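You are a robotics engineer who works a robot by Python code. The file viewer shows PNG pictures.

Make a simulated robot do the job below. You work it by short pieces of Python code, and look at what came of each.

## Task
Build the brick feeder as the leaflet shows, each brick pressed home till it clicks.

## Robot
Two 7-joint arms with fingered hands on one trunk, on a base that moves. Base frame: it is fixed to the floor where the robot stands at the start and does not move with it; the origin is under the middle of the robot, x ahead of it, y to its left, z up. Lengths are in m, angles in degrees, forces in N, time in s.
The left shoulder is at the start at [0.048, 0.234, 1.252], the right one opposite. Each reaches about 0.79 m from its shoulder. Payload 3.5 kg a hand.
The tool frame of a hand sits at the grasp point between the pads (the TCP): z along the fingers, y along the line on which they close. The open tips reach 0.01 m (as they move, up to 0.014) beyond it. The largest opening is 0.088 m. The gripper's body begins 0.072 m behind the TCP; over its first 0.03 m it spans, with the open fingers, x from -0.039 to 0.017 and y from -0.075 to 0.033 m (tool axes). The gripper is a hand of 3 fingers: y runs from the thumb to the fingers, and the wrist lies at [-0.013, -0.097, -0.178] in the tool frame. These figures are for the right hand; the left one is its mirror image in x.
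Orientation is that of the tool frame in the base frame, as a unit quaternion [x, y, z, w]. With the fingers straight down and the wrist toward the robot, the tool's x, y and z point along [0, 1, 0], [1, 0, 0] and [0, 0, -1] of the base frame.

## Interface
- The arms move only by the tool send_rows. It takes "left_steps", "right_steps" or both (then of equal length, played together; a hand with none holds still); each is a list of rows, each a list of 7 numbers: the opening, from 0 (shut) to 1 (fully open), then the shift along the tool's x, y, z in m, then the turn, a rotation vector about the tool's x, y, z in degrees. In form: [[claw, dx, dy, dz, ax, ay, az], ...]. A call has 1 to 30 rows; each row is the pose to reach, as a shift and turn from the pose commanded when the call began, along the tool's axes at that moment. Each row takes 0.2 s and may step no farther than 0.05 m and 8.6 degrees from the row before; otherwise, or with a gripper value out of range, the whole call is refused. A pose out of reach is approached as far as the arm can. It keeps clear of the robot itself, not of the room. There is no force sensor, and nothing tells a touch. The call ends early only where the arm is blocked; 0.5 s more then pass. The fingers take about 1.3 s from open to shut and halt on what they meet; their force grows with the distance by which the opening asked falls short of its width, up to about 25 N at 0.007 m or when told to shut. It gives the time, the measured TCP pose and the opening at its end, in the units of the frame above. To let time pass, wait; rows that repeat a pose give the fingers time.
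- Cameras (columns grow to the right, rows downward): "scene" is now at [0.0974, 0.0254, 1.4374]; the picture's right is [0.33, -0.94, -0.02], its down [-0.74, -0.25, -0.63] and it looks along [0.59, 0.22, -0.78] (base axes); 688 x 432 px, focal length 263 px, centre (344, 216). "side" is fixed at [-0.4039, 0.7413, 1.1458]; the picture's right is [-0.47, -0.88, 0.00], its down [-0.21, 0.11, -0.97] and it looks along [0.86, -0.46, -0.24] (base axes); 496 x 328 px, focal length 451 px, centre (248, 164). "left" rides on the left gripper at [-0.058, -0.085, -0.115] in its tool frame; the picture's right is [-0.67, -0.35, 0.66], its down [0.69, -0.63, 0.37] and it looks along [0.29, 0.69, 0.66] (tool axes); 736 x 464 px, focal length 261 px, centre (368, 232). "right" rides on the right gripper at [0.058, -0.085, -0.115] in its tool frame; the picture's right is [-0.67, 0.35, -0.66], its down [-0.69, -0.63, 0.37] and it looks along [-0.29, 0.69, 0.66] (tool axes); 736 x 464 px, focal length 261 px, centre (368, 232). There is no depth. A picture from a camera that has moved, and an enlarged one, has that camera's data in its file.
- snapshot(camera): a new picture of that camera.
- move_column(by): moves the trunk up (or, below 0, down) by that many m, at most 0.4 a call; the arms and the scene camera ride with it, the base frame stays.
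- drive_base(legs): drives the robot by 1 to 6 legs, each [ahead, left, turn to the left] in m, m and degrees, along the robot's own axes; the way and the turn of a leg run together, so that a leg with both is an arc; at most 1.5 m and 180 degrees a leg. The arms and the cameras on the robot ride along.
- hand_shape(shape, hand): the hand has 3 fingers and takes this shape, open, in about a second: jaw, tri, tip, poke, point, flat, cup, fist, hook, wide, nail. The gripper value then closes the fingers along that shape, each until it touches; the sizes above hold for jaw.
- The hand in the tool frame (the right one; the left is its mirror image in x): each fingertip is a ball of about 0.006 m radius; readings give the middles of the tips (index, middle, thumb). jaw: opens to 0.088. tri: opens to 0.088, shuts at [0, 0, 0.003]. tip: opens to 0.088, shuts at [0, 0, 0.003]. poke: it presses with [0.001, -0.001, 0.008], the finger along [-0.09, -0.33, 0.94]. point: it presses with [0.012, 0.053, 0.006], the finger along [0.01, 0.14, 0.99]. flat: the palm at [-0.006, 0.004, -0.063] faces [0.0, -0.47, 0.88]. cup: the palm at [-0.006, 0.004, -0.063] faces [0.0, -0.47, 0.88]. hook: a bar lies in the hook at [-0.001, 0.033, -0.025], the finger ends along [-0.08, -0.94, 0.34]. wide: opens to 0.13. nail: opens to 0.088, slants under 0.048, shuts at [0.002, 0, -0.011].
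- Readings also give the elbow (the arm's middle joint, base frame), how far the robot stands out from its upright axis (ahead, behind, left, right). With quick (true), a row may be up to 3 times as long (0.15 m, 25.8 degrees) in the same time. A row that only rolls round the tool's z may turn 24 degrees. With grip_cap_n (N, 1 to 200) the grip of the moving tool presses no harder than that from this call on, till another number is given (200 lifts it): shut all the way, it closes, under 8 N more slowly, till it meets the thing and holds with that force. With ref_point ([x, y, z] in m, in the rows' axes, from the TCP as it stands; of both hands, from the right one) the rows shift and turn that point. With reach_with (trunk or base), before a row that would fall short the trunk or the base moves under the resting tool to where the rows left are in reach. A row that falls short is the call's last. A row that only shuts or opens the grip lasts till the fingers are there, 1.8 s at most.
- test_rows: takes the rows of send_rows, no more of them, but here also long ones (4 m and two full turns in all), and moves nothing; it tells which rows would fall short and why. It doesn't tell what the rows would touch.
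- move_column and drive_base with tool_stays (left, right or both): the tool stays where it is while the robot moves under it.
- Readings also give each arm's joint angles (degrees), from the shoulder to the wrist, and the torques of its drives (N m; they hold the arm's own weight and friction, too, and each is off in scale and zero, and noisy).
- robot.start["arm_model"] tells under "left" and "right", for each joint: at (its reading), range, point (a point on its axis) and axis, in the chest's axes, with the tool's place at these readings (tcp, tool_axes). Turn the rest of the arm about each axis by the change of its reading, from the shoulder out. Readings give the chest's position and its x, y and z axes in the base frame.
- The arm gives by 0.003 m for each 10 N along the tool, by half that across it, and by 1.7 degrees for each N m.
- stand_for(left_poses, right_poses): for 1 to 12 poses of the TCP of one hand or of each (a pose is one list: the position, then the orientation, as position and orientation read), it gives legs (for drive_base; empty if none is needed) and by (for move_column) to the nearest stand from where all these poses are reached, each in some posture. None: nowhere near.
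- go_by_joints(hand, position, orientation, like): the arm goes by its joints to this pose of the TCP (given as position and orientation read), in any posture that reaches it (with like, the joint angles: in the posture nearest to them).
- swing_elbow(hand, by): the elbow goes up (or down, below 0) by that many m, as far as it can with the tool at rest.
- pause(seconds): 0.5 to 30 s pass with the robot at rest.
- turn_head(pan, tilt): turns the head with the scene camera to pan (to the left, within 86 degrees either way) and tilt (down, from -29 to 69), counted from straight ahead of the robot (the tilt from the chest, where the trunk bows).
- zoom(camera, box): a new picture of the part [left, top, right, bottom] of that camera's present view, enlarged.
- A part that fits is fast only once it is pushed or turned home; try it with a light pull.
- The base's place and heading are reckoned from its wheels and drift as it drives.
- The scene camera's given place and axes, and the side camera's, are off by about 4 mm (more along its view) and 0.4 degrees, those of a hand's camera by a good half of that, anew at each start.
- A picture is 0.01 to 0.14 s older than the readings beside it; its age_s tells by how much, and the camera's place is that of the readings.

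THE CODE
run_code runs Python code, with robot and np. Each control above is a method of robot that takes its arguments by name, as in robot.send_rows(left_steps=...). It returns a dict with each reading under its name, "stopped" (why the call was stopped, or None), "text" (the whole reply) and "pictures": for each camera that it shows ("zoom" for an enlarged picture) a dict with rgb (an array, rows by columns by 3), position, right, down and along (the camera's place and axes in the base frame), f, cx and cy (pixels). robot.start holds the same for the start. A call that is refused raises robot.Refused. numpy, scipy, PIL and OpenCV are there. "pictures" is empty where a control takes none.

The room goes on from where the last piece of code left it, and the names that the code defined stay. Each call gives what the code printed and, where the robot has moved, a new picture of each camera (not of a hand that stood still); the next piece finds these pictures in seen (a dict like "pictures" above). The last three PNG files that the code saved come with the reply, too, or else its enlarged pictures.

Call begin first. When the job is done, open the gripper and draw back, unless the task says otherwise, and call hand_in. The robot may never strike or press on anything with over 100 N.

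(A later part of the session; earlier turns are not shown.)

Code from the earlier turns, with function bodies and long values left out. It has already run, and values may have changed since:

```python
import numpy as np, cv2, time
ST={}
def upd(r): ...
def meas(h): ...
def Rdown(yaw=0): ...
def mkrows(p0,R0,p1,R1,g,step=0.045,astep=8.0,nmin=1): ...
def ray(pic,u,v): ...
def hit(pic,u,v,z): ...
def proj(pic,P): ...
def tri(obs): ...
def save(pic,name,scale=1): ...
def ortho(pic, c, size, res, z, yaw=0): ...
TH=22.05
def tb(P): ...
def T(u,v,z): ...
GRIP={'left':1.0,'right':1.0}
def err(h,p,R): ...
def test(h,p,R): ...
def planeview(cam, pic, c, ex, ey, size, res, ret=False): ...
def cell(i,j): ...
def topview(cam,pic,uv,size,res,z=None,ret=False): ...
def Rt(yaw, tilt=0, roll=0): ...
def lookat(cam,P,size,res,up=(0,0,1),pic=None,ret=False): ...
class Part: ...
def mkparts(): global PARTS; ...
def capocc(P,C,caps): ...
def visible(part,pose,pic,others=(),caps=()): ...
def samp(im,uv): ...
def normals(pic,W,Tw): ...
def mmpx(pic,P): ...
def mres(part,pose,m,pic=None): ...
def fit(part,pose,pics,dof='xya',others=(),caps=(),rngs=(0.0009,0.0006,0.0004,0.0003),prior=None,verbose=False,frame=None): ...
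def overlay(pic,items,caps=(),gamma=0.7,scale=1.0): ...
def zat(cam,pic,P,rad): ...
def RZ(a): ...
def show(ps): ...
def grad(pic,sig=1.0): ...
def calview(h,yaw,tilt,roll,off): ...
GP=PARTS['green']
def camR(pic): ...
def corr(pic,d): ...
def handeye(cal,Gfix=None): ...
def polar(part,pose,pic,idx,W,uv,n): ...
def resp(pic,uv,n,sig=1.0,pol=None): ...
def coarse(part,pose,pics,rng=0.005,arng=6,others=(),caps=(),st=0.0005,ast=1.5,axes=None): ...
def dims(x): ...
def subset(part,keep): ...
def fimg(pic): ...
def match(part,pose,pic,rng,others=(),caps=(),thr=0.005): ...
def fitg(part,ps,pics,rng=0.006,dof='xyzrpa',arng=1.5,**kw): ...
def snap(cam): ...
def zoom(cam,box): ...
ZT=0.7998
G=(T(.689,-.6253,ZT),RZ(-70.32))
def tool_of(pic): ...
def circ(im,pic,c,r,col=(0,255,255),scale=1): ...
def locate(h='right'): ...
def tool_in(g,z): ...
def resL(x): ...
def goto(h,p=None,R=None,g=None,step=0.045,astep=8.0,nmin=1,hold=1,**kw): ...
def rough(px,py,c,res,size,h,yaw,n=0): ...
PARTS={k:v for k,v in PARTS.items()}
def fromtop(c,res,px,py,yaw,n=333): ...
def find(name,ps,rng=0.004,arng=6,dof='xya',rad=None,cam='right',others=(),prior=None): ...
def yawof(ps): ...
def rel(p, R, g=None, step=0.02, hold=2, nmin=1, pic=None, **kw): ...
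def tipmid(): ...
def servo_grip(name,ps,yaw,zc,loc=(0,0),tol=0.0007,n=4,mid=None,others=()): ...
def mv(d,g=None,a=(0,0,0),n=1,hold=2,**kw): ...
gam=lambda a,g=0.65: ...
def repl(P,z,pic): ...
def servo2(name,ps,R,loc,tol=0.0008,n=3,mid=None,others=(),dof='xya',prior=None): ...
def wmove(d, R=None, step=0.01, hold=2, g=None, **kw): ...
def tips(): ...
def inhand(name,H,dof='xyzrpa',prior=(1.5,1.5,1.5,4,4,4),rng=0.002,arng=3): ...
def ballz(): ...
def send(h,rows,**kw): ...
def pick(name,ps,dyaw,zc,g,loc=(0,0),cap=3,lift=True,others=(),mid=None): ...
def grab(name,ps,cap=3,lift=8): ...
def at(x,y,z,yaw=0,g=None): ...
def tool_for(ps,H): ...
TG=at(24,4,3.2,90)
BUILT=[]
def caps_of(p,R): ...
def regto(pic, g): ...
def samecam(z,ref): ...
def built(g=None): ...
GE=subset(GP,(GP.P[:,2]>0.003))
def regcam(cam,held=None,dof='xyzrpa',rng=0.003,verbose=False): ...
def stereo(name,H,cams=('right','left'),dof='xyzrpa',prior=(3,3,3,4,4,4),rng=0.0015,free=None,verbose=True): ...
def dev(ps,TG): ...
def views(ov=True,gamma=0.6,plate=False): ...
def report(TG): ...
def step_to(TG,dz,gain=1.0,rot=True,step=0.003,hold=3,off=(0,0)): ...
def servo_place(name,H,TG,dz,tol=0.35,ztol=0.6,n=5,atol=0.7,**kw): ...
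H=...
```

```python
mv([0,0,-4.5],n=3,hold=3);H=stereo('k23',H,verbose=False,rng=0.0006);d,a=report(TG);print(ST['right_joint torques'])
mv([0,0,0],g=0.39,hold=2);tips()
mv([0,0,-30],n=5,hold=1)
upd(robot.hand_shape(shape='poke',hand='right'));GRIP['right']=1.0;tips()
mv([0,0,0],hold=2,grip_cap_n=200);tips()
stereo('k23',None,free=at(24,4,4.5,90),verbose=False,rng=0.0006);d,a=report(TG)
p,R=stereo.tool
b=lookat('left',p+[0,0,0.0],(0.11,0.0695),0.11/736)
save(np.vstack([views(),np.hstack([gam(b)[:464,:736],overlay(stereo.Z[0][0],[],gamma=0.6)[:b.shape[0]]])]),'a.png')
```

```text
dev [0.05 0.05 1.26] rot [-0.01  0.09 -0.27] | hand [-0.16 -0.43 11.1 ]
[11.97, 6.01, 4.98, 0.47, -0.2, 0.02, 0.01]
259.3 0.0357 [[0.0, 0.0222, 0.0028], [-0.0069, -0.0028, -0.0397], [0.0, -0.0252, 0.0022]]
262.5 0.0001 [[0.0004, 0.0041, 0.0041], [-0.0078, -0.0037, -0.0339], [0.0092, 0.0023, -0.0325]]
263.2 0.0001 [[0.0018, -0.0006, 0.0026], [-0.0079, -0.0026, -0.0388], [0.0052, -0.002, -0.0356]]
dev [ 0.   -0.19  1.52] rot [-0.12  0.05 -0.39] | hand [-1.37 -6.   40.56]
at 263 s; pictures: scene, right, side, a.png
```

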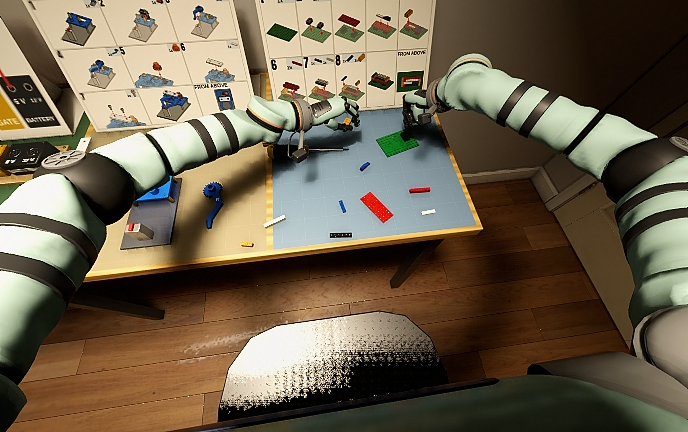

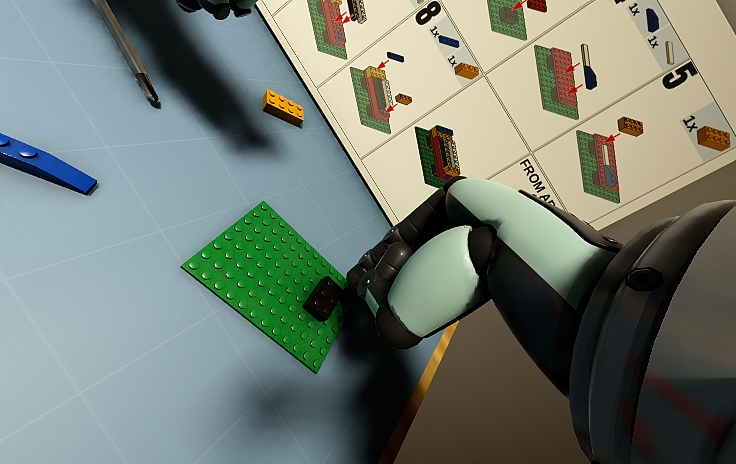

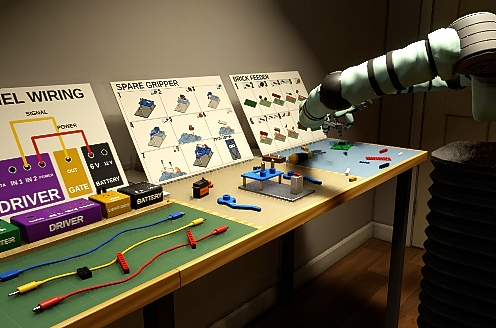

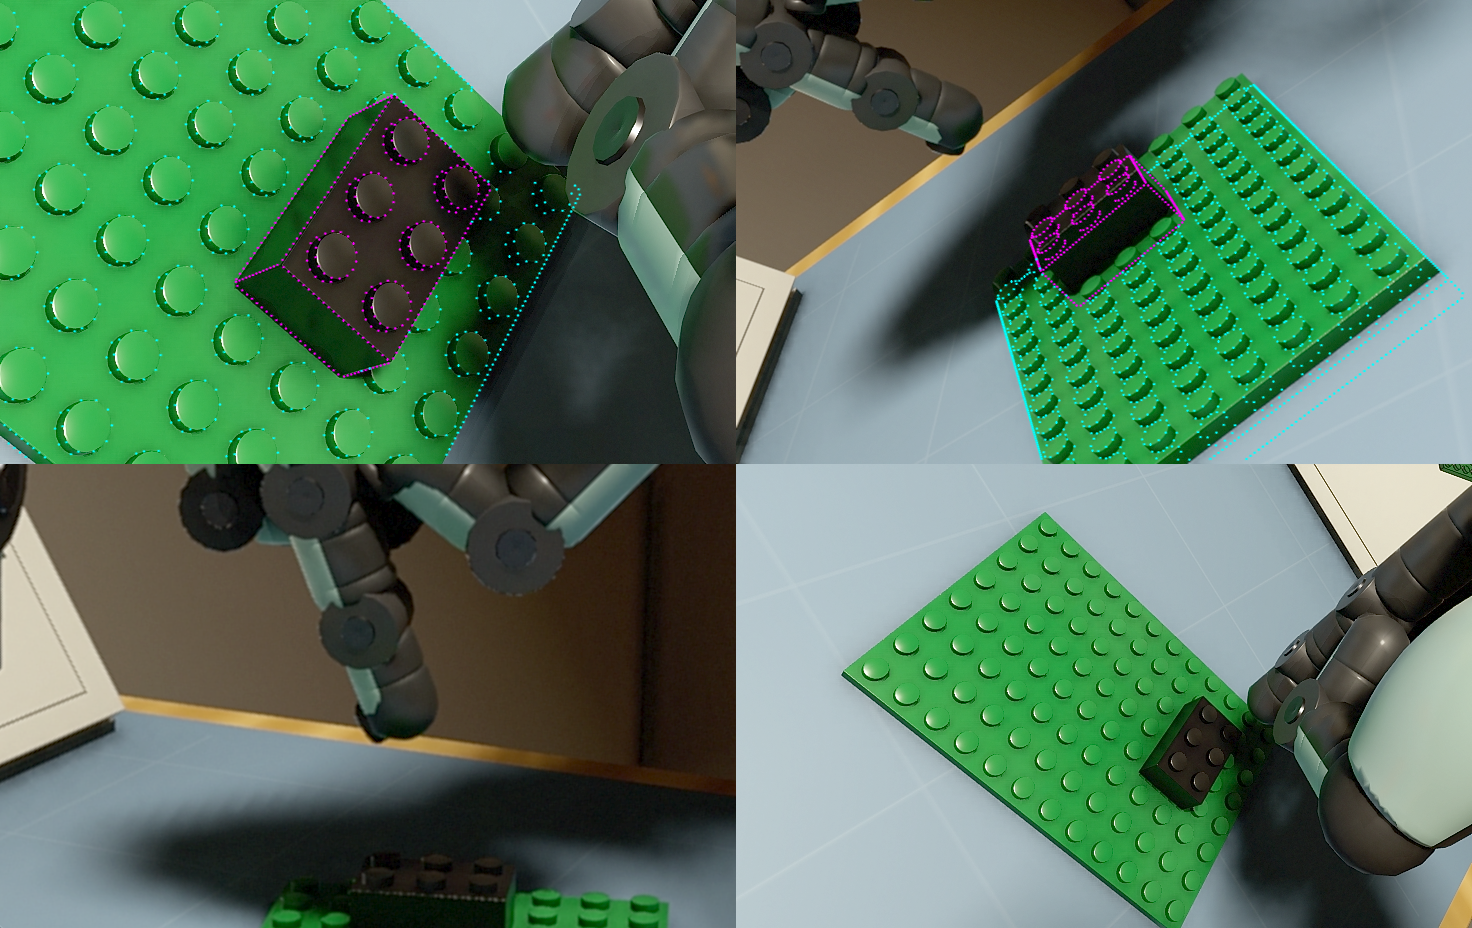

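```python
print([show(z[2]) for z in stereo.Z])
GB=subset(GP,(GP.P[:,2]>0.003)&(GP.K==0))
LAST={}
def regcam(cam,held=None,dof='xyzrpa',rng=0.0025,verbose=False):
    pic=snap(cam);z=zat(cam,pic,G[0],0.058)
    p,R=tool_of(z if cam=='right' else snap('right'));caps=caps_of(p,R);oth=built()+([held(p,R)] if held else [])
    d=G[0]-z['position'];d/=np.linalg.norm(d);a=np.cross(d,[0,0,1]);a/=np.linalg.norm(a)
    g=coarse(GB,G,[z],rng=rng,arng=0.75,ast=0.75,st=0.0004,others=oth,caps=caps,axes=[a,np.cross(d,a)])
    g=fit(GB,g,[z],'xyza',others=oth,caps=caps,rngs=(0.0012,0.0009,0.0006),prior=(3,3,3,2))
    g=fit(GE,g,[z],dof,others=oth,caps=caps,rngs=(0.0007,0.0005,0.0004,0.0003),prior=(10,10,10,.25,.25,3),verbose=verbose)
    if np.linalg.norm(g[0]-G[0])>0.0035: print('!! plate seen far off by',cam,show(g))
    zr=regto(z,g);regcam.g=g
    return zr,samecam(pic,zr),g
stereo('k23',None,free=at(24,4,4.5,90),verbose=True,rng=0.0006);d,a=report(TG)
print([show(z[2]) for z in stereo.Z]);print(tb(meas('right')[0]))
save(views(),'a.png')
```

```text
['uvz [ 685.93 -628.69  799.49] yaw -72.09 pitch 0.02 roll 0.04', 'uvz [ 683.77 -620.93  801.31] yaw -72.02 pitch -0.02 roll -0.03']
fit [ 0.01  0.   -0.01  0.03 -0.02 -0.  ] [(1593, 1677, 0.075)] sd [0.06 0.06 0.15 0.12 0.14 0.08]
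!! plate seen far off by right uvz [ 685.93 -628.69  799.49] yaw -72.10 pitch 0.02 roll 0.04
fit [ 0.43 -0.53  0.04 -0.03 -0.02 -0.02] [(1148, 1579, 0.26)] sd [0.29 0.33 0.13 0.13 0.15 0.06]
!! plate seen far off by left uvz [ 684.84 -624.24  801.3 ] yaw -72.04 pitch -0.03 roll -0.00
fit [-0.21  0.09 -0.19 -0.63  1.41 -0.71] [(340, 351, 0.115), (257, 318, 0.296)] sd [0.07 0.09 0.12 0.31 0.57 0.26]
dev [-0.57 -1.05  2.86] rot [-0.63  1.41 -0.71] | hand [-0.74 -6.82 39.22]
['uvz [ 685.93 -628.69  799.49] yaw -72.10 pitch 0.02 roll 0.04', 'uvz [ 684.84 -624.24  801.3 ] yaw -72.04 pitch -0.03 roll -0.00']
[ 0.701  -0.646   0.8441]
at 263 s; pictures: a.png
```

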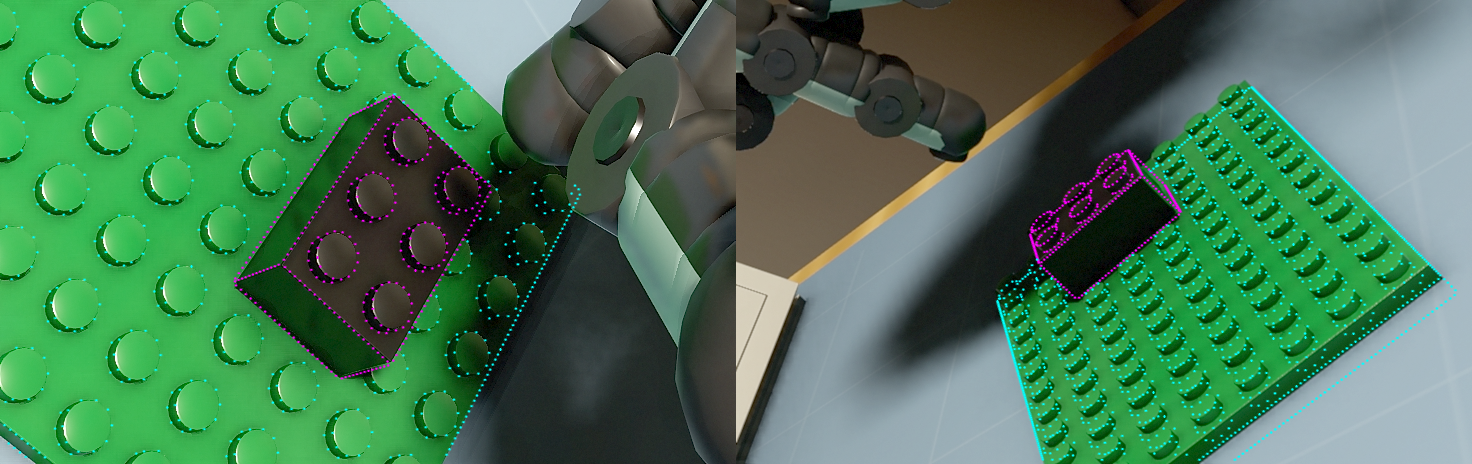

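```python
def regcam(cam,held=None,dof='xyzrpa',rng=0.0025,verbose=False):
    global G
    pic=snap(cam);z=zat(cam,pic,G[0],0.058)
    p,R=tool_of(z if cam=='right' else snap('right'));caps=caps_of(p,R);oth=built()+([held(p,R)] if held else [])
    d=G[0]-z['position'];d/=np.linalg.norm(d);a=np.cross(d,[0,0,1]);a/=np.linalg.norm(a)
    if cam=='right': g=coarse(GB,G,[z],rng=0.006,arng=3,ast=1,st=0.0007,others=oth,caps=caps)
    else: g=coarse(GB,G,[z],rng=rng,arng=0.75,ast=0.75,st=0.0004,others=oth,caps=caps,axes=[a,np.cross(d,a)])
    g=fit(GB,g,[z],'xyza',others=oth,caps=caps,rngs=(0.0012,0.0009,0.0006),prior=(3,3,3,2))
    g=fit(GE,g,[z],dof,others=oth,caps=caps,rngs=(0.0007,0.0005,0.0004,0.0003),prior=(10,10,10,.25,.25,3),verbose=verbose)
    m=fit.ms[0];k=GE.K[m['idx']]==0;q=np.percentile(abs(mres(GE,g,m))[k]/m['k'],75)
    if q>0.13: print('!! poor plate fit',cam,round(q,3))
    if cam=='right':
        if np.linalg.norm((g[0]-G[0])[:2])>0.0018 or abs(yawof(g)-yawof(G))>0.5:
            G=(np.r_[g[0][:2],ZT],RZ(yawof(g)));print('base now',show(G))
    elif np.linalg.norm(g[0]-G[0])>0.004: print('!! plate seen far off by',cam,show(g))
    zr=regto(z,g);regcam.g=g
    return zr,samecam(pic,zr),g
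def stereo(name,H,cams=('right','left'),dof='xyzrpa',prior=(3,3,3,4,4,4),rng=0.0006,free=None,verbose=False):
    q=PARTS[name];held=(lambda p,R:(q,(p+R.apply(H[0]),R*H[1]))) if free is None else (lambda p,R:(q,at(*free)))
    Z=[regcam(c,held,verbose=verbose) for c in cams]
    p,R=tool_of(Z[0][0]);ps=held(p,R)[1];caps=caps_of(p,R)
    zs=[samecam(zat(c,z[1],ps[0]+ps[1].apply([0,0,q.h/2]),np.hypot(q.a,q.b)+0.006),z[0]) for c,z in zip(cams,Z)]
    oth=[(GP,G)]+built()
    if rng:
        d=ps[0]-zs[0]['position'];d/=np.linalg.norm(d);a=np.cross(d,[0,0,1]);a/=np.linalg.norm(a)
        ps=coarse(q,ps,zs[:1],rng=rng,arng=1.5,caps=caps,others=oth,st=0.0003,axes=[a,np.cross(d,a)])
        if len(zs)>1:
            ps=coarse(q,ps,zs[1:],rng=max(0.0018,rng*2),arng=0,caps=caps,others=oth,st=0.0003,axes=[d,d*0])
    ps=fit(q,ps,zs,dof,others=oth,caps=caps,rngs=(0.0009,0.0006,0.0005,0.0004,0.0003),prior=prior,verbose=verbose,frame=G[1])
    stereo.q=[round(float(np.median(abs(mres(q,ps,m)))/m['k']),2) for m in fit.ms]
    stereo.Z=Z;stereo.zs=zs;stereo.ps=ps;stereo.tool=(p,R);stereo.caps=caps;stereo.items=[(q,ps)]+oth
    return (R.inv().apply(ps[0]-p),R.inv()*ps[1])
def report(tg):
    d,a=dev(stereo.ps,at(*tg));print('dev',np.round(d,2),'rot',np.round(a,2),'| hand',np.round(stereo.tool[1].inv().apply(stereo.ps[0]-stereo.tool[0])*1000,2),stereo.q,'j1 %.1f j6 %.2f'%(ST['right_joint torques'][0],ST['right_joint torques'][5]));return d,a
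def step_to(tg,dz,gain=1.0,rot=True,step=0.003,hold=3,off=(0,0)):
    TG=at(*tg);p,R=stereo.tool;ps=stereo.ps;Hh=(R.inv().apply(ps[0]-p),R.inv()*ps[1])
    p1,R1=tool_for((TG[0]+G[1].apply([off[0]*.001,off[1]*.001,dz*0.001]),TG[1] if rot else ps[1]),Hh)
    rows=mkrows(p,R,p+(p1-p)*gain,R1,GRIP['right'],step,3.0);return send('right',rows+[rows[-1]]*hold)
def servo_place(name,H,tg,dz,tol=0.35,ztol=0.6,n=5,atol=0.7,**kw):
    for i in range(n+1):
        d,a=report(tg)
        if (np.hypot(*d[:2])<tol and abs(d[2]-dz)<ztol and abs(a[2])<atol) or i==n: break
        step_to(tg,dz,gain=1.0 if i==0 else 0.8,rot=np.linalg.norm(a)>0.6)
        H=stereo(name,H,**kw)
    return H
def ball(): 
    p,R=stereo.tool;return G[1].inv().apply(p+R.apply(ST['right_fingertips'][0])-G[0])*1000
def ball_to(xyz,step=0.004,hold=3,R1=None):
    p,R=stereo.tool;R1=R1 or Rt(yawof(G)+90);p1=at(*xyz)[0]-R1.apply(ST['right_fingertips'][0])
    rows=mkrows(p,R,p1,R1,GRIP['right'],step,3.0);return send('right',rows+[rows[-1]]*hold)
tg=(24,4,3.2,90);fr=(24,4,4.5,90)
stereo('k23',None,free=fr);report(tg);print(ball())
for i in range(3):
    ball_to((24,4,4.5+11.3+6+2.5));stereo('k23',None,free=fr);report(tg);b=ball();print(b)
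    if np.hypot(b[0]-24,b[1]-4)<0.6: break
save(views(),'a.png')
```

```text
base now uvz [ 685.93 -628.69  799.8 ] yaw -72.09 pitch 0.00 roll 0.00
!! poor plate fit left 0.152
dev [0.14 0.13 1.1 ] rot [ 0.25  0.51 -0.31] | hand [-1.52 -5.69 40.98] [0.06, 0.17] j1 13.3 j6 0.26
[21.2669  8.7158 42.7804]
dev [0.11 0.11 1.12] rot [ 0.31  0.56 -0.38] | hand [ 0.78 -0.11 22.28] [0.04, 0.15] j1 13.1 j6 0.25
[23.361   2.9459 24.1991]
dev [0.13 0.12 1.13] rot [ 0.29  0.48 -0.36] | hand [ 1.99 -1.53 21.48] [0.04, 0.14] j1 13.5 j6 0.25
[24.413   4.3188 23.4179]
at 266 s; pictures: scene, right, side, a.png
```

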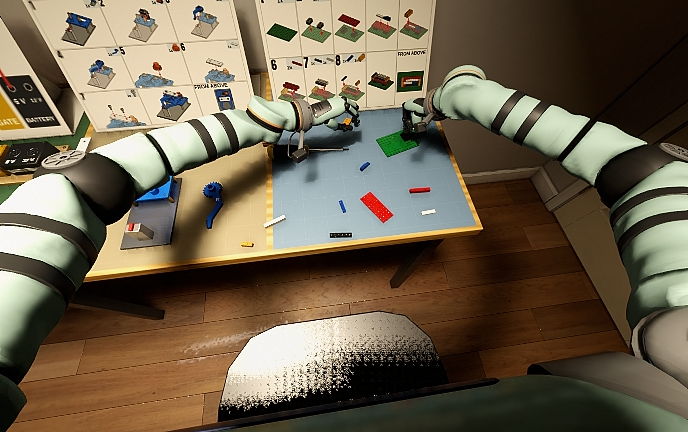

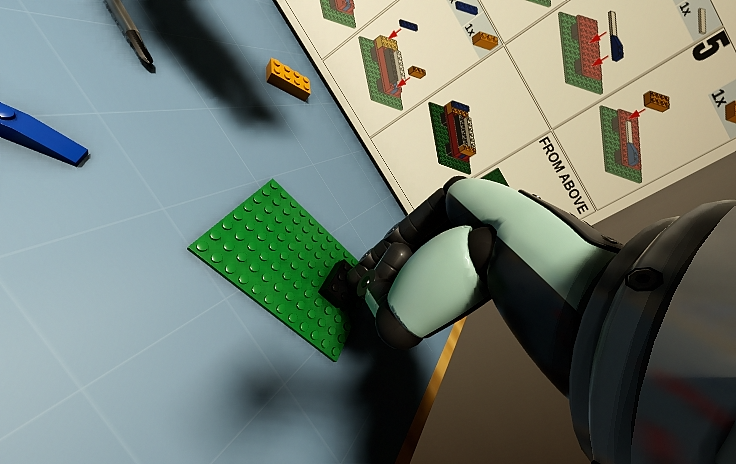

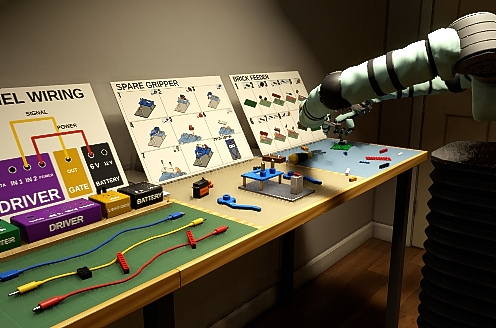

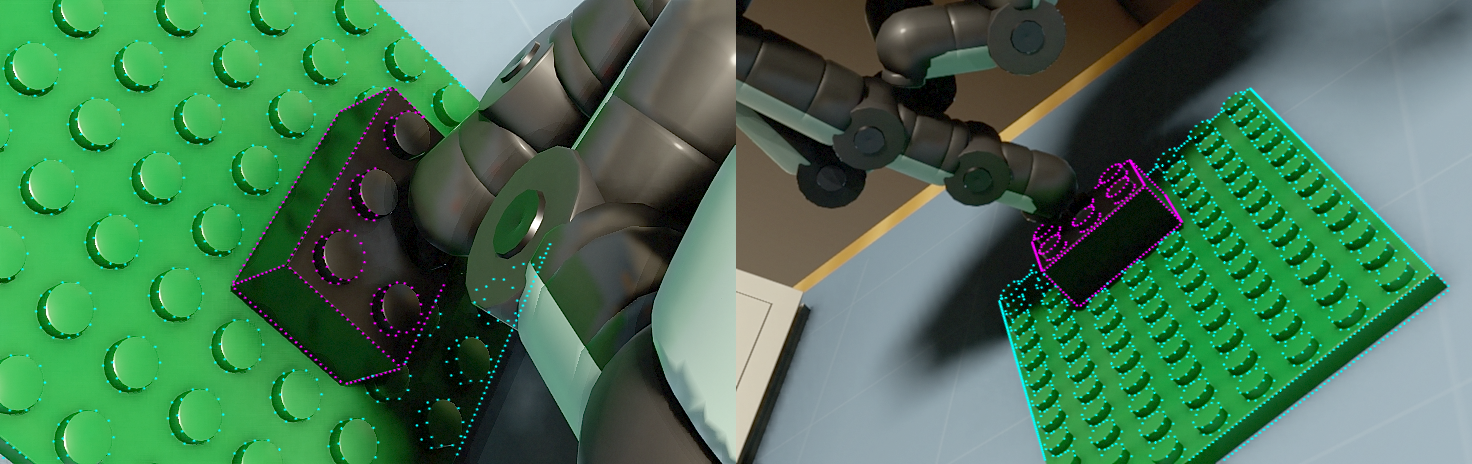

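```python
tot=0
for i in range(8):
    mv([0,0,2],hold=2);tot+=2
    stereo('k23',None,free=fr if i==0 else (24,4,3.2+float(d[2]),90));d,a=report(tg);b=ball();print('   ',tot,'ball',np.round(b,2),ST['right_fingertips'][0],ST['right_joint torques'])
    if d[2]<0.35 or np.hypot(b[0]-24,b[1]-4)>4: break
save(np.vstack([views(),views(False)]),'a.png')
```

```text
dev [0.11 0.09 1.12] rot [ 0.34  0.47 -0.39] | hand [ 2.03 -1.2  19.73] [0.04, 0.14] j1 13.0 j6 0.18
    2 ball [24.73  6.65 21.46] [0.0013, 0.0014, 0.0026] [13.0, 6.34, 5.59, 1.03, -0.12, 0.18, 0.05]
dev [0.12 0.1  1.03] rot [ 0.07  0.46 -0.4 ] | hand [ 2.37 -1.77 19.32] [0.04, 0.11] j1 11.4 j6 -0.08
    4 ball [24.36  6.01 20.96] [0.002, 0.0002, 0.0026] [11.39, 4.84, 4.02, 0.58, 0.05, -0.08, 0.07]
dev [0.12 0.08 1.03] rot [ 0.    0.3  -0.46] | hand [ 2.38 -1.75 19.16] [0.05, 0.11] j1 8.5 j6 -0.41
    6 ball [24.37  5.93 20.81] [0.002, 0.0002, 0.0026] [8.48, 4.73, 2.86, -0.03, 0.02, -0.41, -0.06]
dev [0.15 0.1  0.97] rot [-0.21 -0.04 -0.38] | hand [ 2.37 -2.38 18.41] [0.04, 0.11] j1 7.8 j6 -0.64
    8 ball [24.29  5.58 20.89] [0.0021, -0.0008, 0.0017] [7.85, 3.96, 1.82, 0.53, 0.37, -0.64, -0.03]
dev [0.11 0.12 0.83] rot [-0.84 -0.74 -0.39] | hand [ 2.   -2.45 18.44] [0.05, 0.12] j1 5.2 j6 -0.88
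    10 ball [23.98  5.69 20.78] [0.0021, -0.0008, 0.0017] [5.23, 3.7, 0.22, -0.37, 0.26, -0.88, -0.1]
dev [0.15 0.09 0.56] rot [-2.69 -2.   -0.35] | hand [ 1.78 -2.9  18.11] [0.04, 0.09] j1 3.8 j6 -1.16
    12 ball [23.6   4.39 19.87] [0.0023, -0.0025, 0.002] [3.84, 2.9, -1.13, -0.3, 0.45, -1.16, -0.09]
dev [0.13 0.08 0.47] rot [-2.76 -1.15 -0.36] | hand [ 1.93 -3.22 18.03] [0.04, 0.09] j1 2.2 j6 -1.10
    14 ball [23.72  4.7  19.7 ] [0.0023, -0.0025, 0.002] [2.19, 2.33, -1.8, -0.2, 0.57, -1.1, -0.02]
dev [0.17 0.09 0.31] rot [-2.76 -0.08 -0.35] | hand [ 1.92 -2.31 18.36] [0.06, 0.1] j1 1.0 j6 -1.09
    16 ball [23.48  5.37 19.88] [0.0026, -0.0009, 0.002] [1.0, 1.42, -3.05, -0.57, 0.61, -1.09, -0.05]
at 273 s; pictures: scene, right, side, a.png
```

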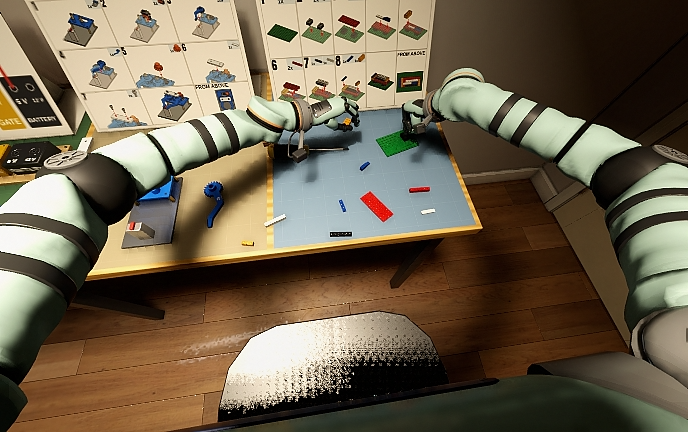

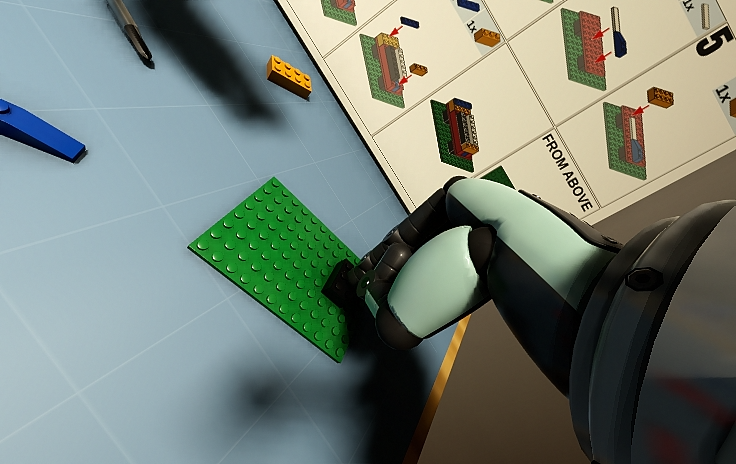

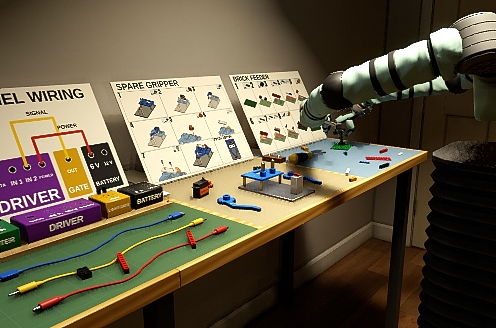

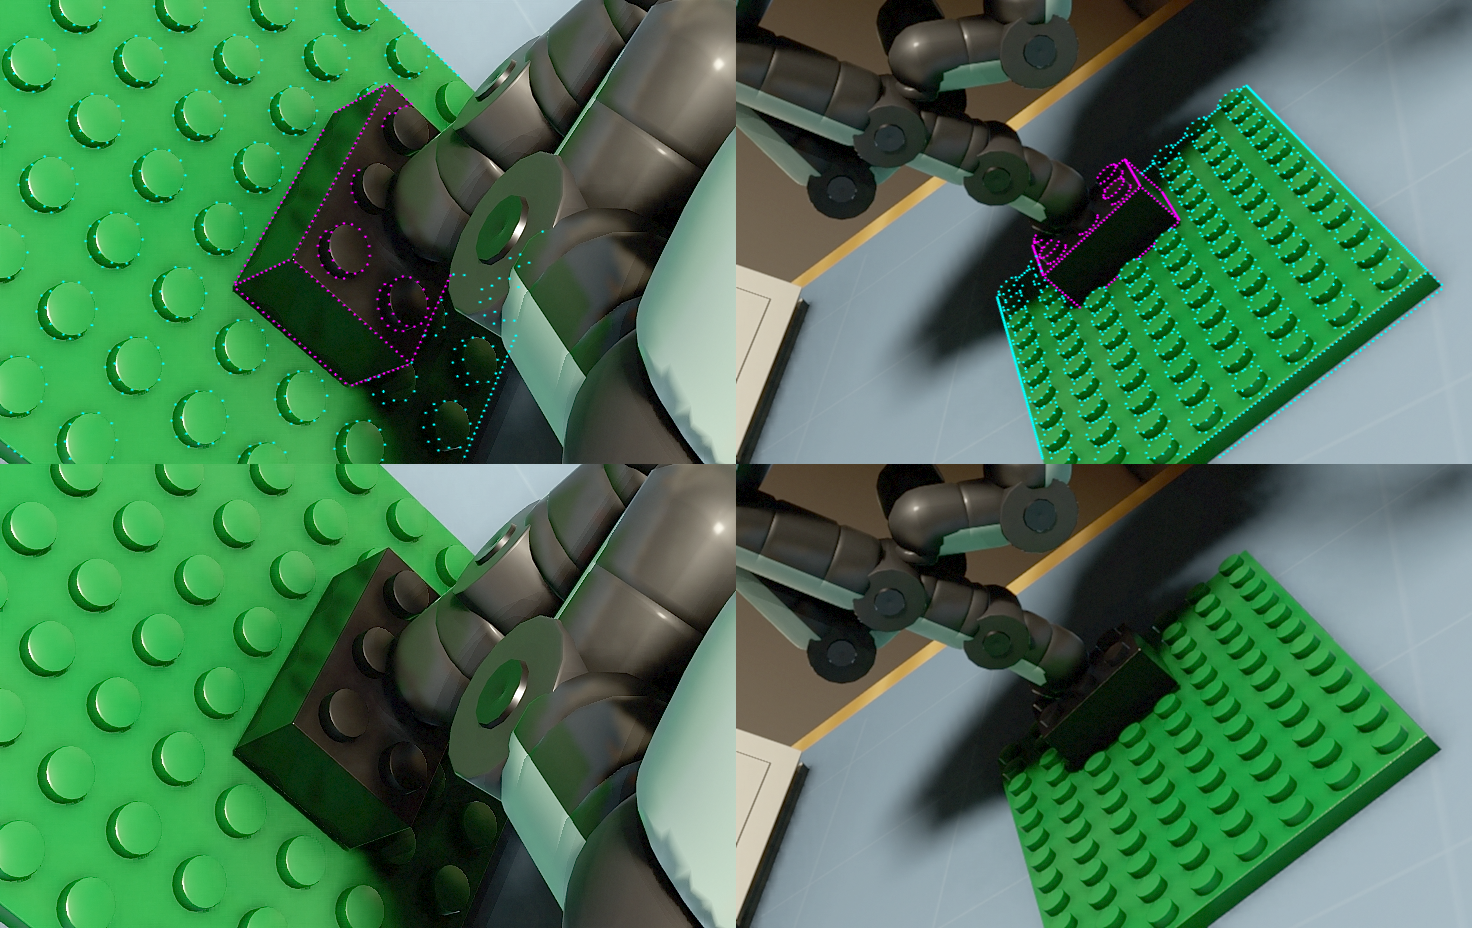

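```python
mv([0,0,-20],n=5,hold=2)
stereo('k23',None,free=(24,4,3.6,90));d,a=report(tg);print(ball())
def press(name,tg,xy,top,over=15,tilt=15,z0=None,watch=True,step=3,**kw):
    # top: height of the surface to be pressed (mm in the base plate's frame)
    R1=Rt(yawof(G)+90,tilt);fr=(tg[0],tg[1],tg[2]+(0.5 if z0 is None else z0),tg[3])
    for i in range(4):
        b=ball()
        if i and np.hypot(b[0]-xy[0],b[1]-xy[1])<0.7 and abs(b[2]-top-8.5)<1.2: break
        ball_to((xy[0],xy[1],top+8.5),R1=R1);stereo(name,None,free=fr,**kw)
    b=ball();print('ball',np.round(b,2));gap=b[2]-6-top;tot=0;Rw=stereo.tool[1].inv()
    while tot<gap+over-0.01:
        s=min(step+(gap if tot==0 else 0),gap+over-tot);mv(Rw.apply([0,0,-s]),n=max(1,int(s/1.5)),hold=2);tot+=s
        if watch:
            stereo(name,None,free=fr,**kw);d,a=report(tg);b=ball();fr=(tg[0],tg[1],tg[2]+float(np.clip(d[2],0,1.5)),tg[3]);print('     over %.1f ball'%(tot-gap),np.round(b,2))
            if np.hypot(b[0]-xy[0],b[1]-xy[1])>3.5: print('finger slid');break
    press.im=views(False)
    mv(Rw.apply([0,0,tot+2]),n=6,hold=2);stereo(name,None,free=fr,**kw);return report(tg)
press('k23',tg,(24,-2),15.3,over=15)
save(np.vstack([press.im,views()]),'a.png')
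```

```text
base now uvz [ 693.17 -627.42  799.8 ] yaw -70.80 pitch 0.00 roll 0.00
dev [0.14 0.09 0.27] rot [-2.32 -0.09 -0.37] | hand [-0.55  8.38 25.85] [0.04, 0.11] j1 13.3 j6 0.28
[21.2715 -3.8188 25.9194]
ball [23.92 -1.61 24.6 ]
dev [-0.05  0.04  0.34] rot [-2.34  0.16 -0.35] | hand [ 1.68  2.3  19.71] [0.05, 0.1] j1 10.1 j6 -0.05
     over 3.0 ball [23.29 -1.93 19.76]
dev [-0.05  0.02  0.33] rot [-2.26  0.36 -0.31] | hand [ 1.79  2.16 19.36] [0.04, 0.1] j1 7.8 j6 -0.60
     over 6.0 ball [23.91 -1.93 19.7 ]
dev [-0.1   0.07 -0.05] rot [ 0.22 -0.06 -0.33] | hand [ 1.89  1.76 18.94] [0.05, 0.12] j1 4.8 j6 -1.08
     over 9.0 ball [24.39 -1.99 19.67]
dev [-0.07  0.08 -0.08] rot [ 0.16 -0.26 -0.35] | hand [ 1.83  1.72 19.04] [0.06, 0.08] j1 2.6 j6 -1.38
     over 12.0 ball [24.35 -2.03 19.73]
base now uvz [ 695.15 -628.65  799.8 ] yaw -70.81 pitch 0.00 roll 0.00
dev [-0.1   0.07 -0.11] rot [ 0.12 -0.15 -0.38] | hand [ 2.49  0.23 18.58] [0.06, 0.07] j1 -1.8 j6 -1.95
     over 15.0 ball [24.28 -1.9  17.49]
!! poor plate fit right 0.535
!! poor plate fit left 0.194
dev [-0.86 -1.53  0.03] rot [-3.61  1.3  -2.31] | hand [ 3.58 -1.64 25.95] [0.2, 0.3] j1 11.6 j6 0.34
at 284 s; pictures: scene, right, side, a.png
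```

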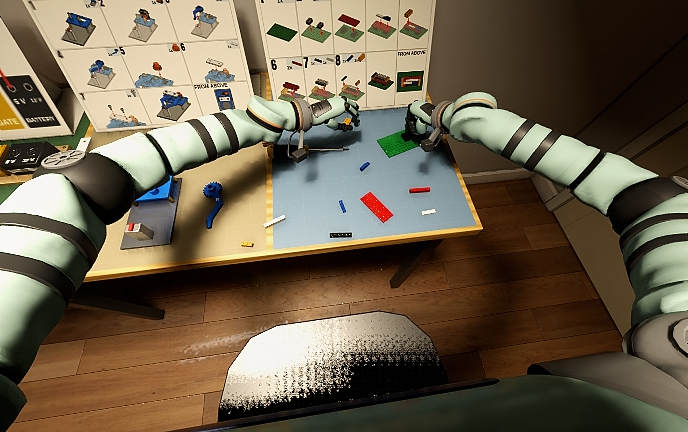

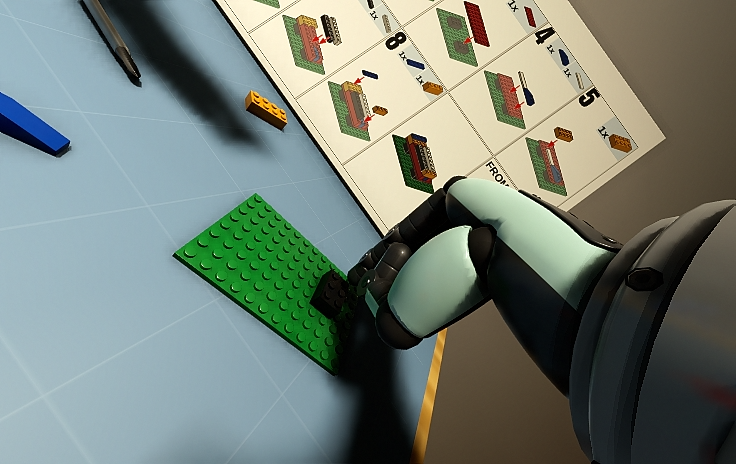

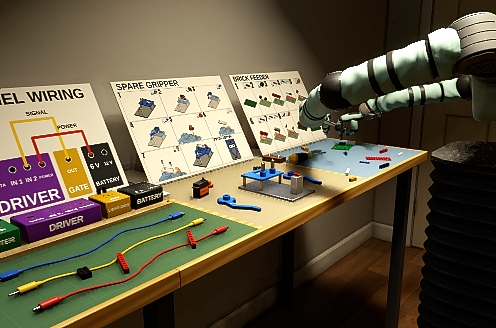

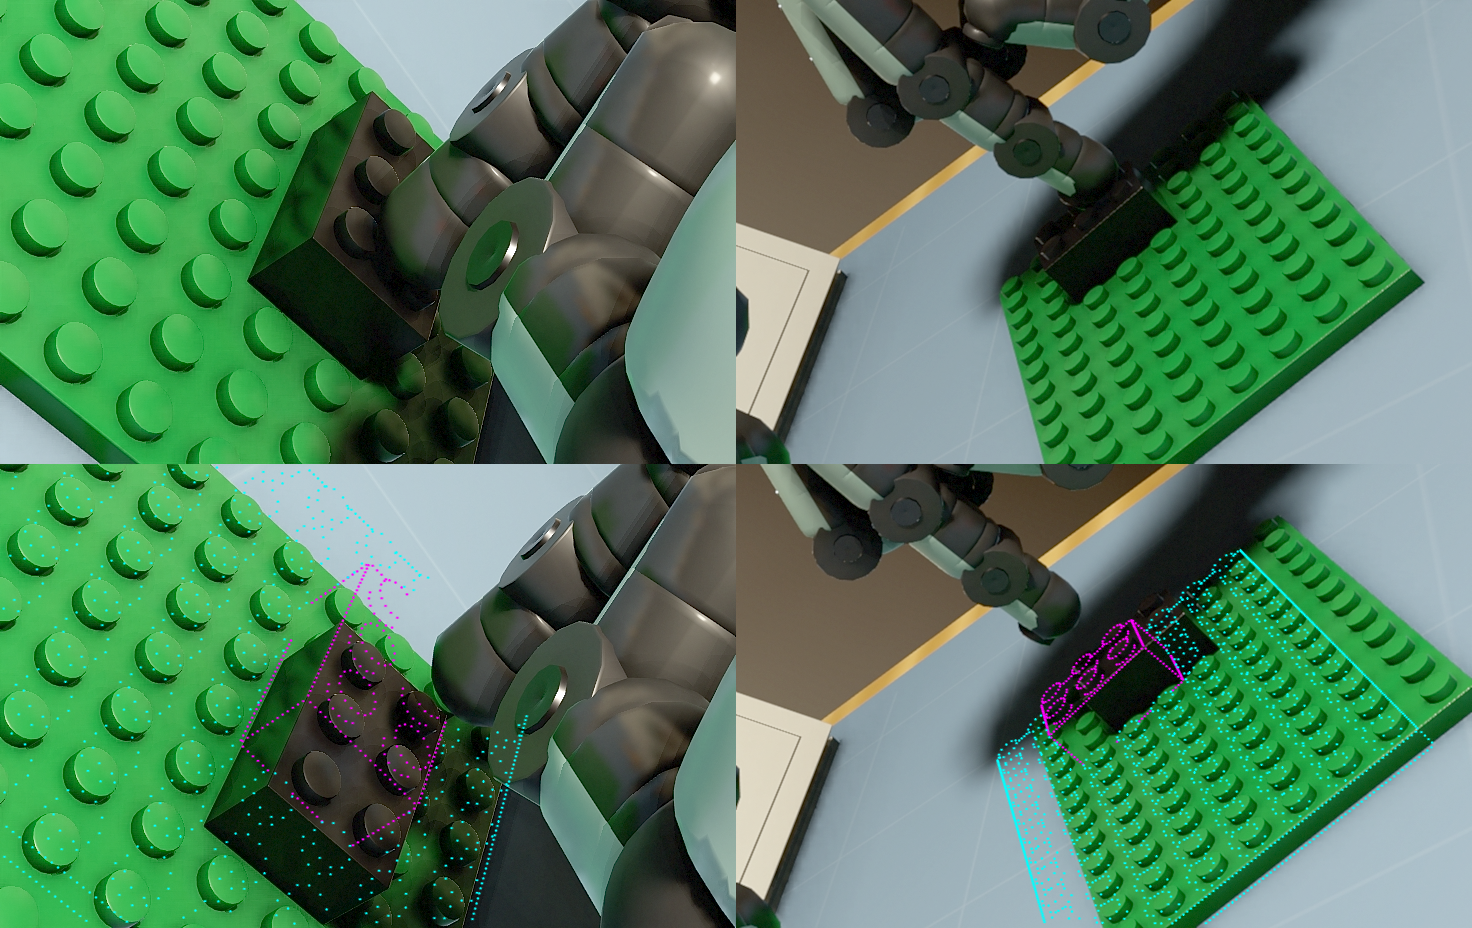

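```python
def regcam(cam,held=None,dof='xyzrpa',rng=0.0025,verbose=False):
    global G
    pic=snap(cam)
    for att in range(2):
        z=zat(cam,pic,G[0],0.058+0.012*att)
        p,R=tool_of(z if cam=='right' else snap('right'));caps=caps_of(p,R);oth=built()+([held(p,R)] if held else [])
        d=G[0]-z['position'];d/=np.linalg.norm(d);a=np.cross(d,[0,0,1]);a/=np.linalg.norm(a)
        if cam=='right': g=coarse(GB,G,[z],rng=[0.005,0.018][att],arng=[3,9][att],ast=1,st=[0.0007,0.001][att],others=oth,caps=caps)
        else: g=coarse(GB,G,[z],rng=rng*(1+att),arng=0.75,ast=0.75,st=0.0004,others=oth,caps=caps,axes=[a,np.cross(d,a)])
        oth=built(g)+oth[len(BUILT):]
        g=fit(GB,g,[z],'xyza',others=oth,caps=caps,rngs=(0.0012,0.0009,0.0006),prior=(3,3,3,2))
        g=fit(GE,g,[z],dof,others=oth,caps=caps,rngs=(0.0007,0.0005,0.0004,0.0003),prior=(10,10,10,.25,.25,3),verbose=verbose)
        m=fit.ms[0];k=GE.K[m['idx']]==0;q=np.percentile(abs(mres(GE,g,m))[k]/m['k'],75)
        if q<(0.13 if cam=='right' else 0.2): break
    else: print('!! poor plate fit',cam,round(q,3));regcam.bad=True
    if cam=='right':
        if np.linalg.norm((g[0]-G[0])[:2])>0.0018 or abs(yawof(g)-yawof(G))>0.5:
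            G=(np.r_[g[0][:2],ZT],RZ(yawof(g)));print('base now',show(G))
    elif np.linalg.norm(g[0]-G[0])>0.004: print('!! plate seen far off by',cam,show(g))
    zr=regto(z,g);regcam.g=g
    return zr,samecam(pic,zr),g
stereo('k23',None,free=tg);report(tg);print(ball())
save(views(),'a.png')
```

```text
base now uvz [ 684.87 -632.05  799.8 ] yaw -70.57 pitch 0.00 roll 0.00
dev [-0.04  0.02  0.01] rot [ 0.15 -0.23 -0.43] | hand [  2.9  -10.36  24.65] [0.07, 0.15] j1 11.6 j6 0.34
[23.9166  9.7499 27.3601]
at 284 s; pictures: a.png
```

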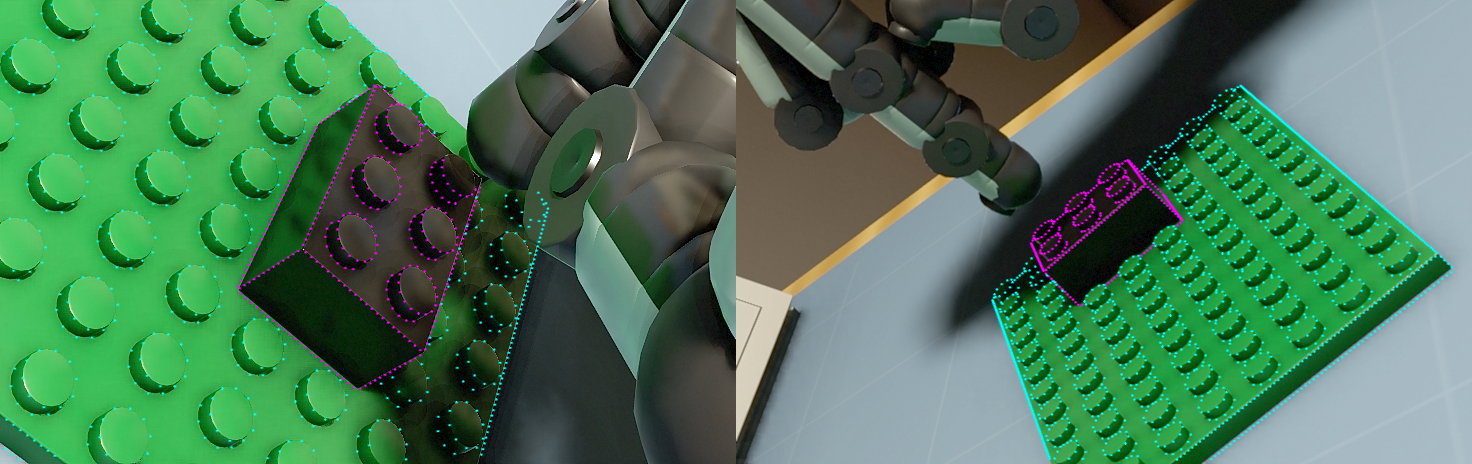

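```python
BUILT.append(('k23',24,4,3.2,90))
wmove([0,0,60],step=0.02)
LUP=(T(0.60,-0.35,0.99),Rt(-65,40))
goto('left',*LUP,step=0.03)
upd(robot.hand_shape(shape='tip',hand='right'));GRIP['right']=1.0
goto('right',T(0.56,-0.62,0.96),Rt(0))
HOME=ST['robot x, y, heading'];print(HOME,tb([HOME[0],HOME[1],0]),ST['stands out'],tb(ST['left_elbow']),tb(ST['right_elbow']))
def base(): 
    b=ST['robot x, y, heading'];q=tb([b[0],b[1],0]);return q[0],q[1],b[2]-TH
def drive_to(u,v,h=0.0):
    u0,v0,h0=base();a=np.radians(h0);du,dv=u-u0,v-v0
    r=upd(robot.drive_base(legs=[[float(du*np.cos(a)+dv*np.sin(a)),float(-du*np.sin(a)+dv*np.cos(a)),float(h-h0)]]));print(r['stopped'],base());return r
drive_to(0.07,0.10,0)
r=upd(robot.turn_head(pan=15,tilt=50))
```

```text
[0.2272, -0.3476, 22.6] [ 0.0801 -0.4075  0.    ] [0.544, 0.26, 0.522, 0.548] [0.359  0.0513 1.1344] [ 0.3254 -0.8865  1.1159]
None (np.float64(0.07621125807915627), np.float64(0.08586992571321021), -0.05000000000000071)
at 294 s; pictures: scene, right, left, side
```

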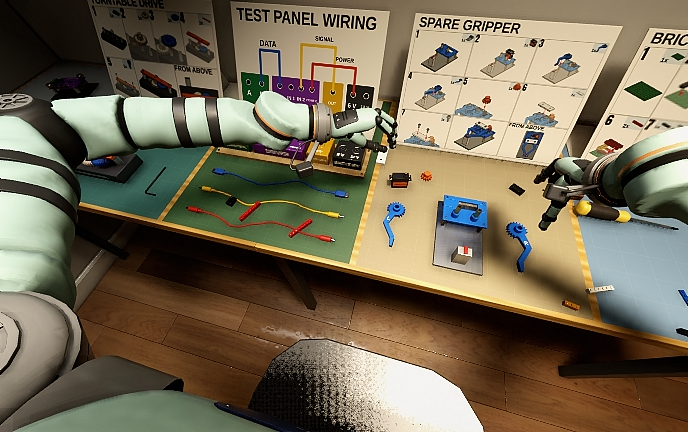

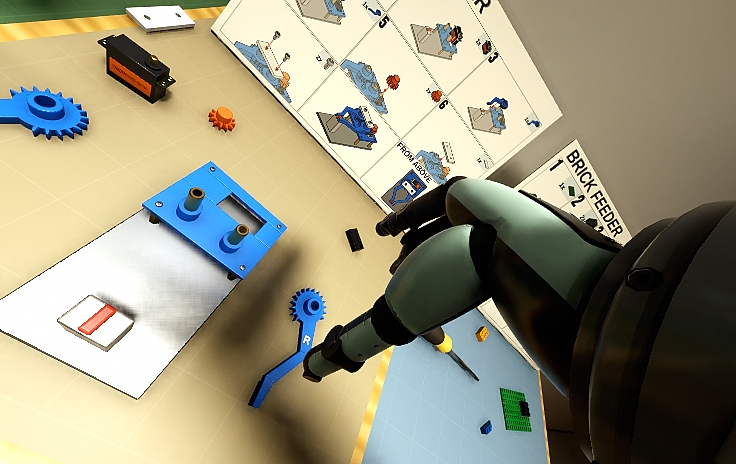

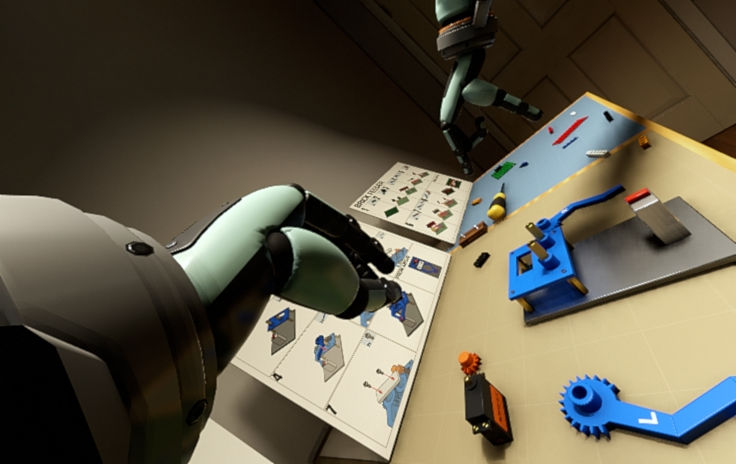

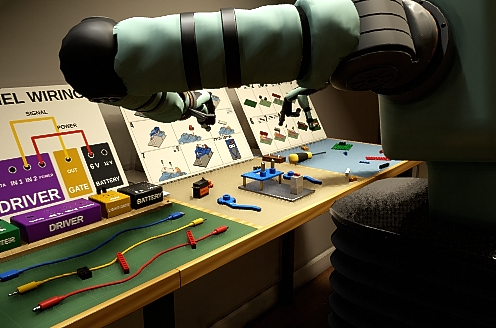

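```python
drive_to(0.07,0.60,0)
r=upd(robot.turn_head(pan=-10,tilt=55))
goto('right',T(0.53,0.40,0.92),Rt(0),hold=3)
rc=snap('right');sc=snap('scene')
a=topview('right',rc,(0.52,0.48),(0.14,0.11),0.0002,z=ZT+0.011)
b=topview('scene',sc,(0.52,0.48),(0.14,0.11),0.0002,z=ZT+0.011)
save(gam(np.hstack([a,b]),0.8),'a.png')
a=lookat('left',T(0.51,0.48,0.805),(0.1,0.06),0.00014);b=lookat('side',T(0.51,0.48,0.805),(0.1,0.06),0.00014)
save(gam(np.hstack([a,b]),0.7),'b.png')
```

```text
None (np.float64(0.06728167368060392), np.float64(0.6000296212577648), -0.6500000000000021)
at 304 s; pictures: scene, right, left, side, a.png, b.png
```

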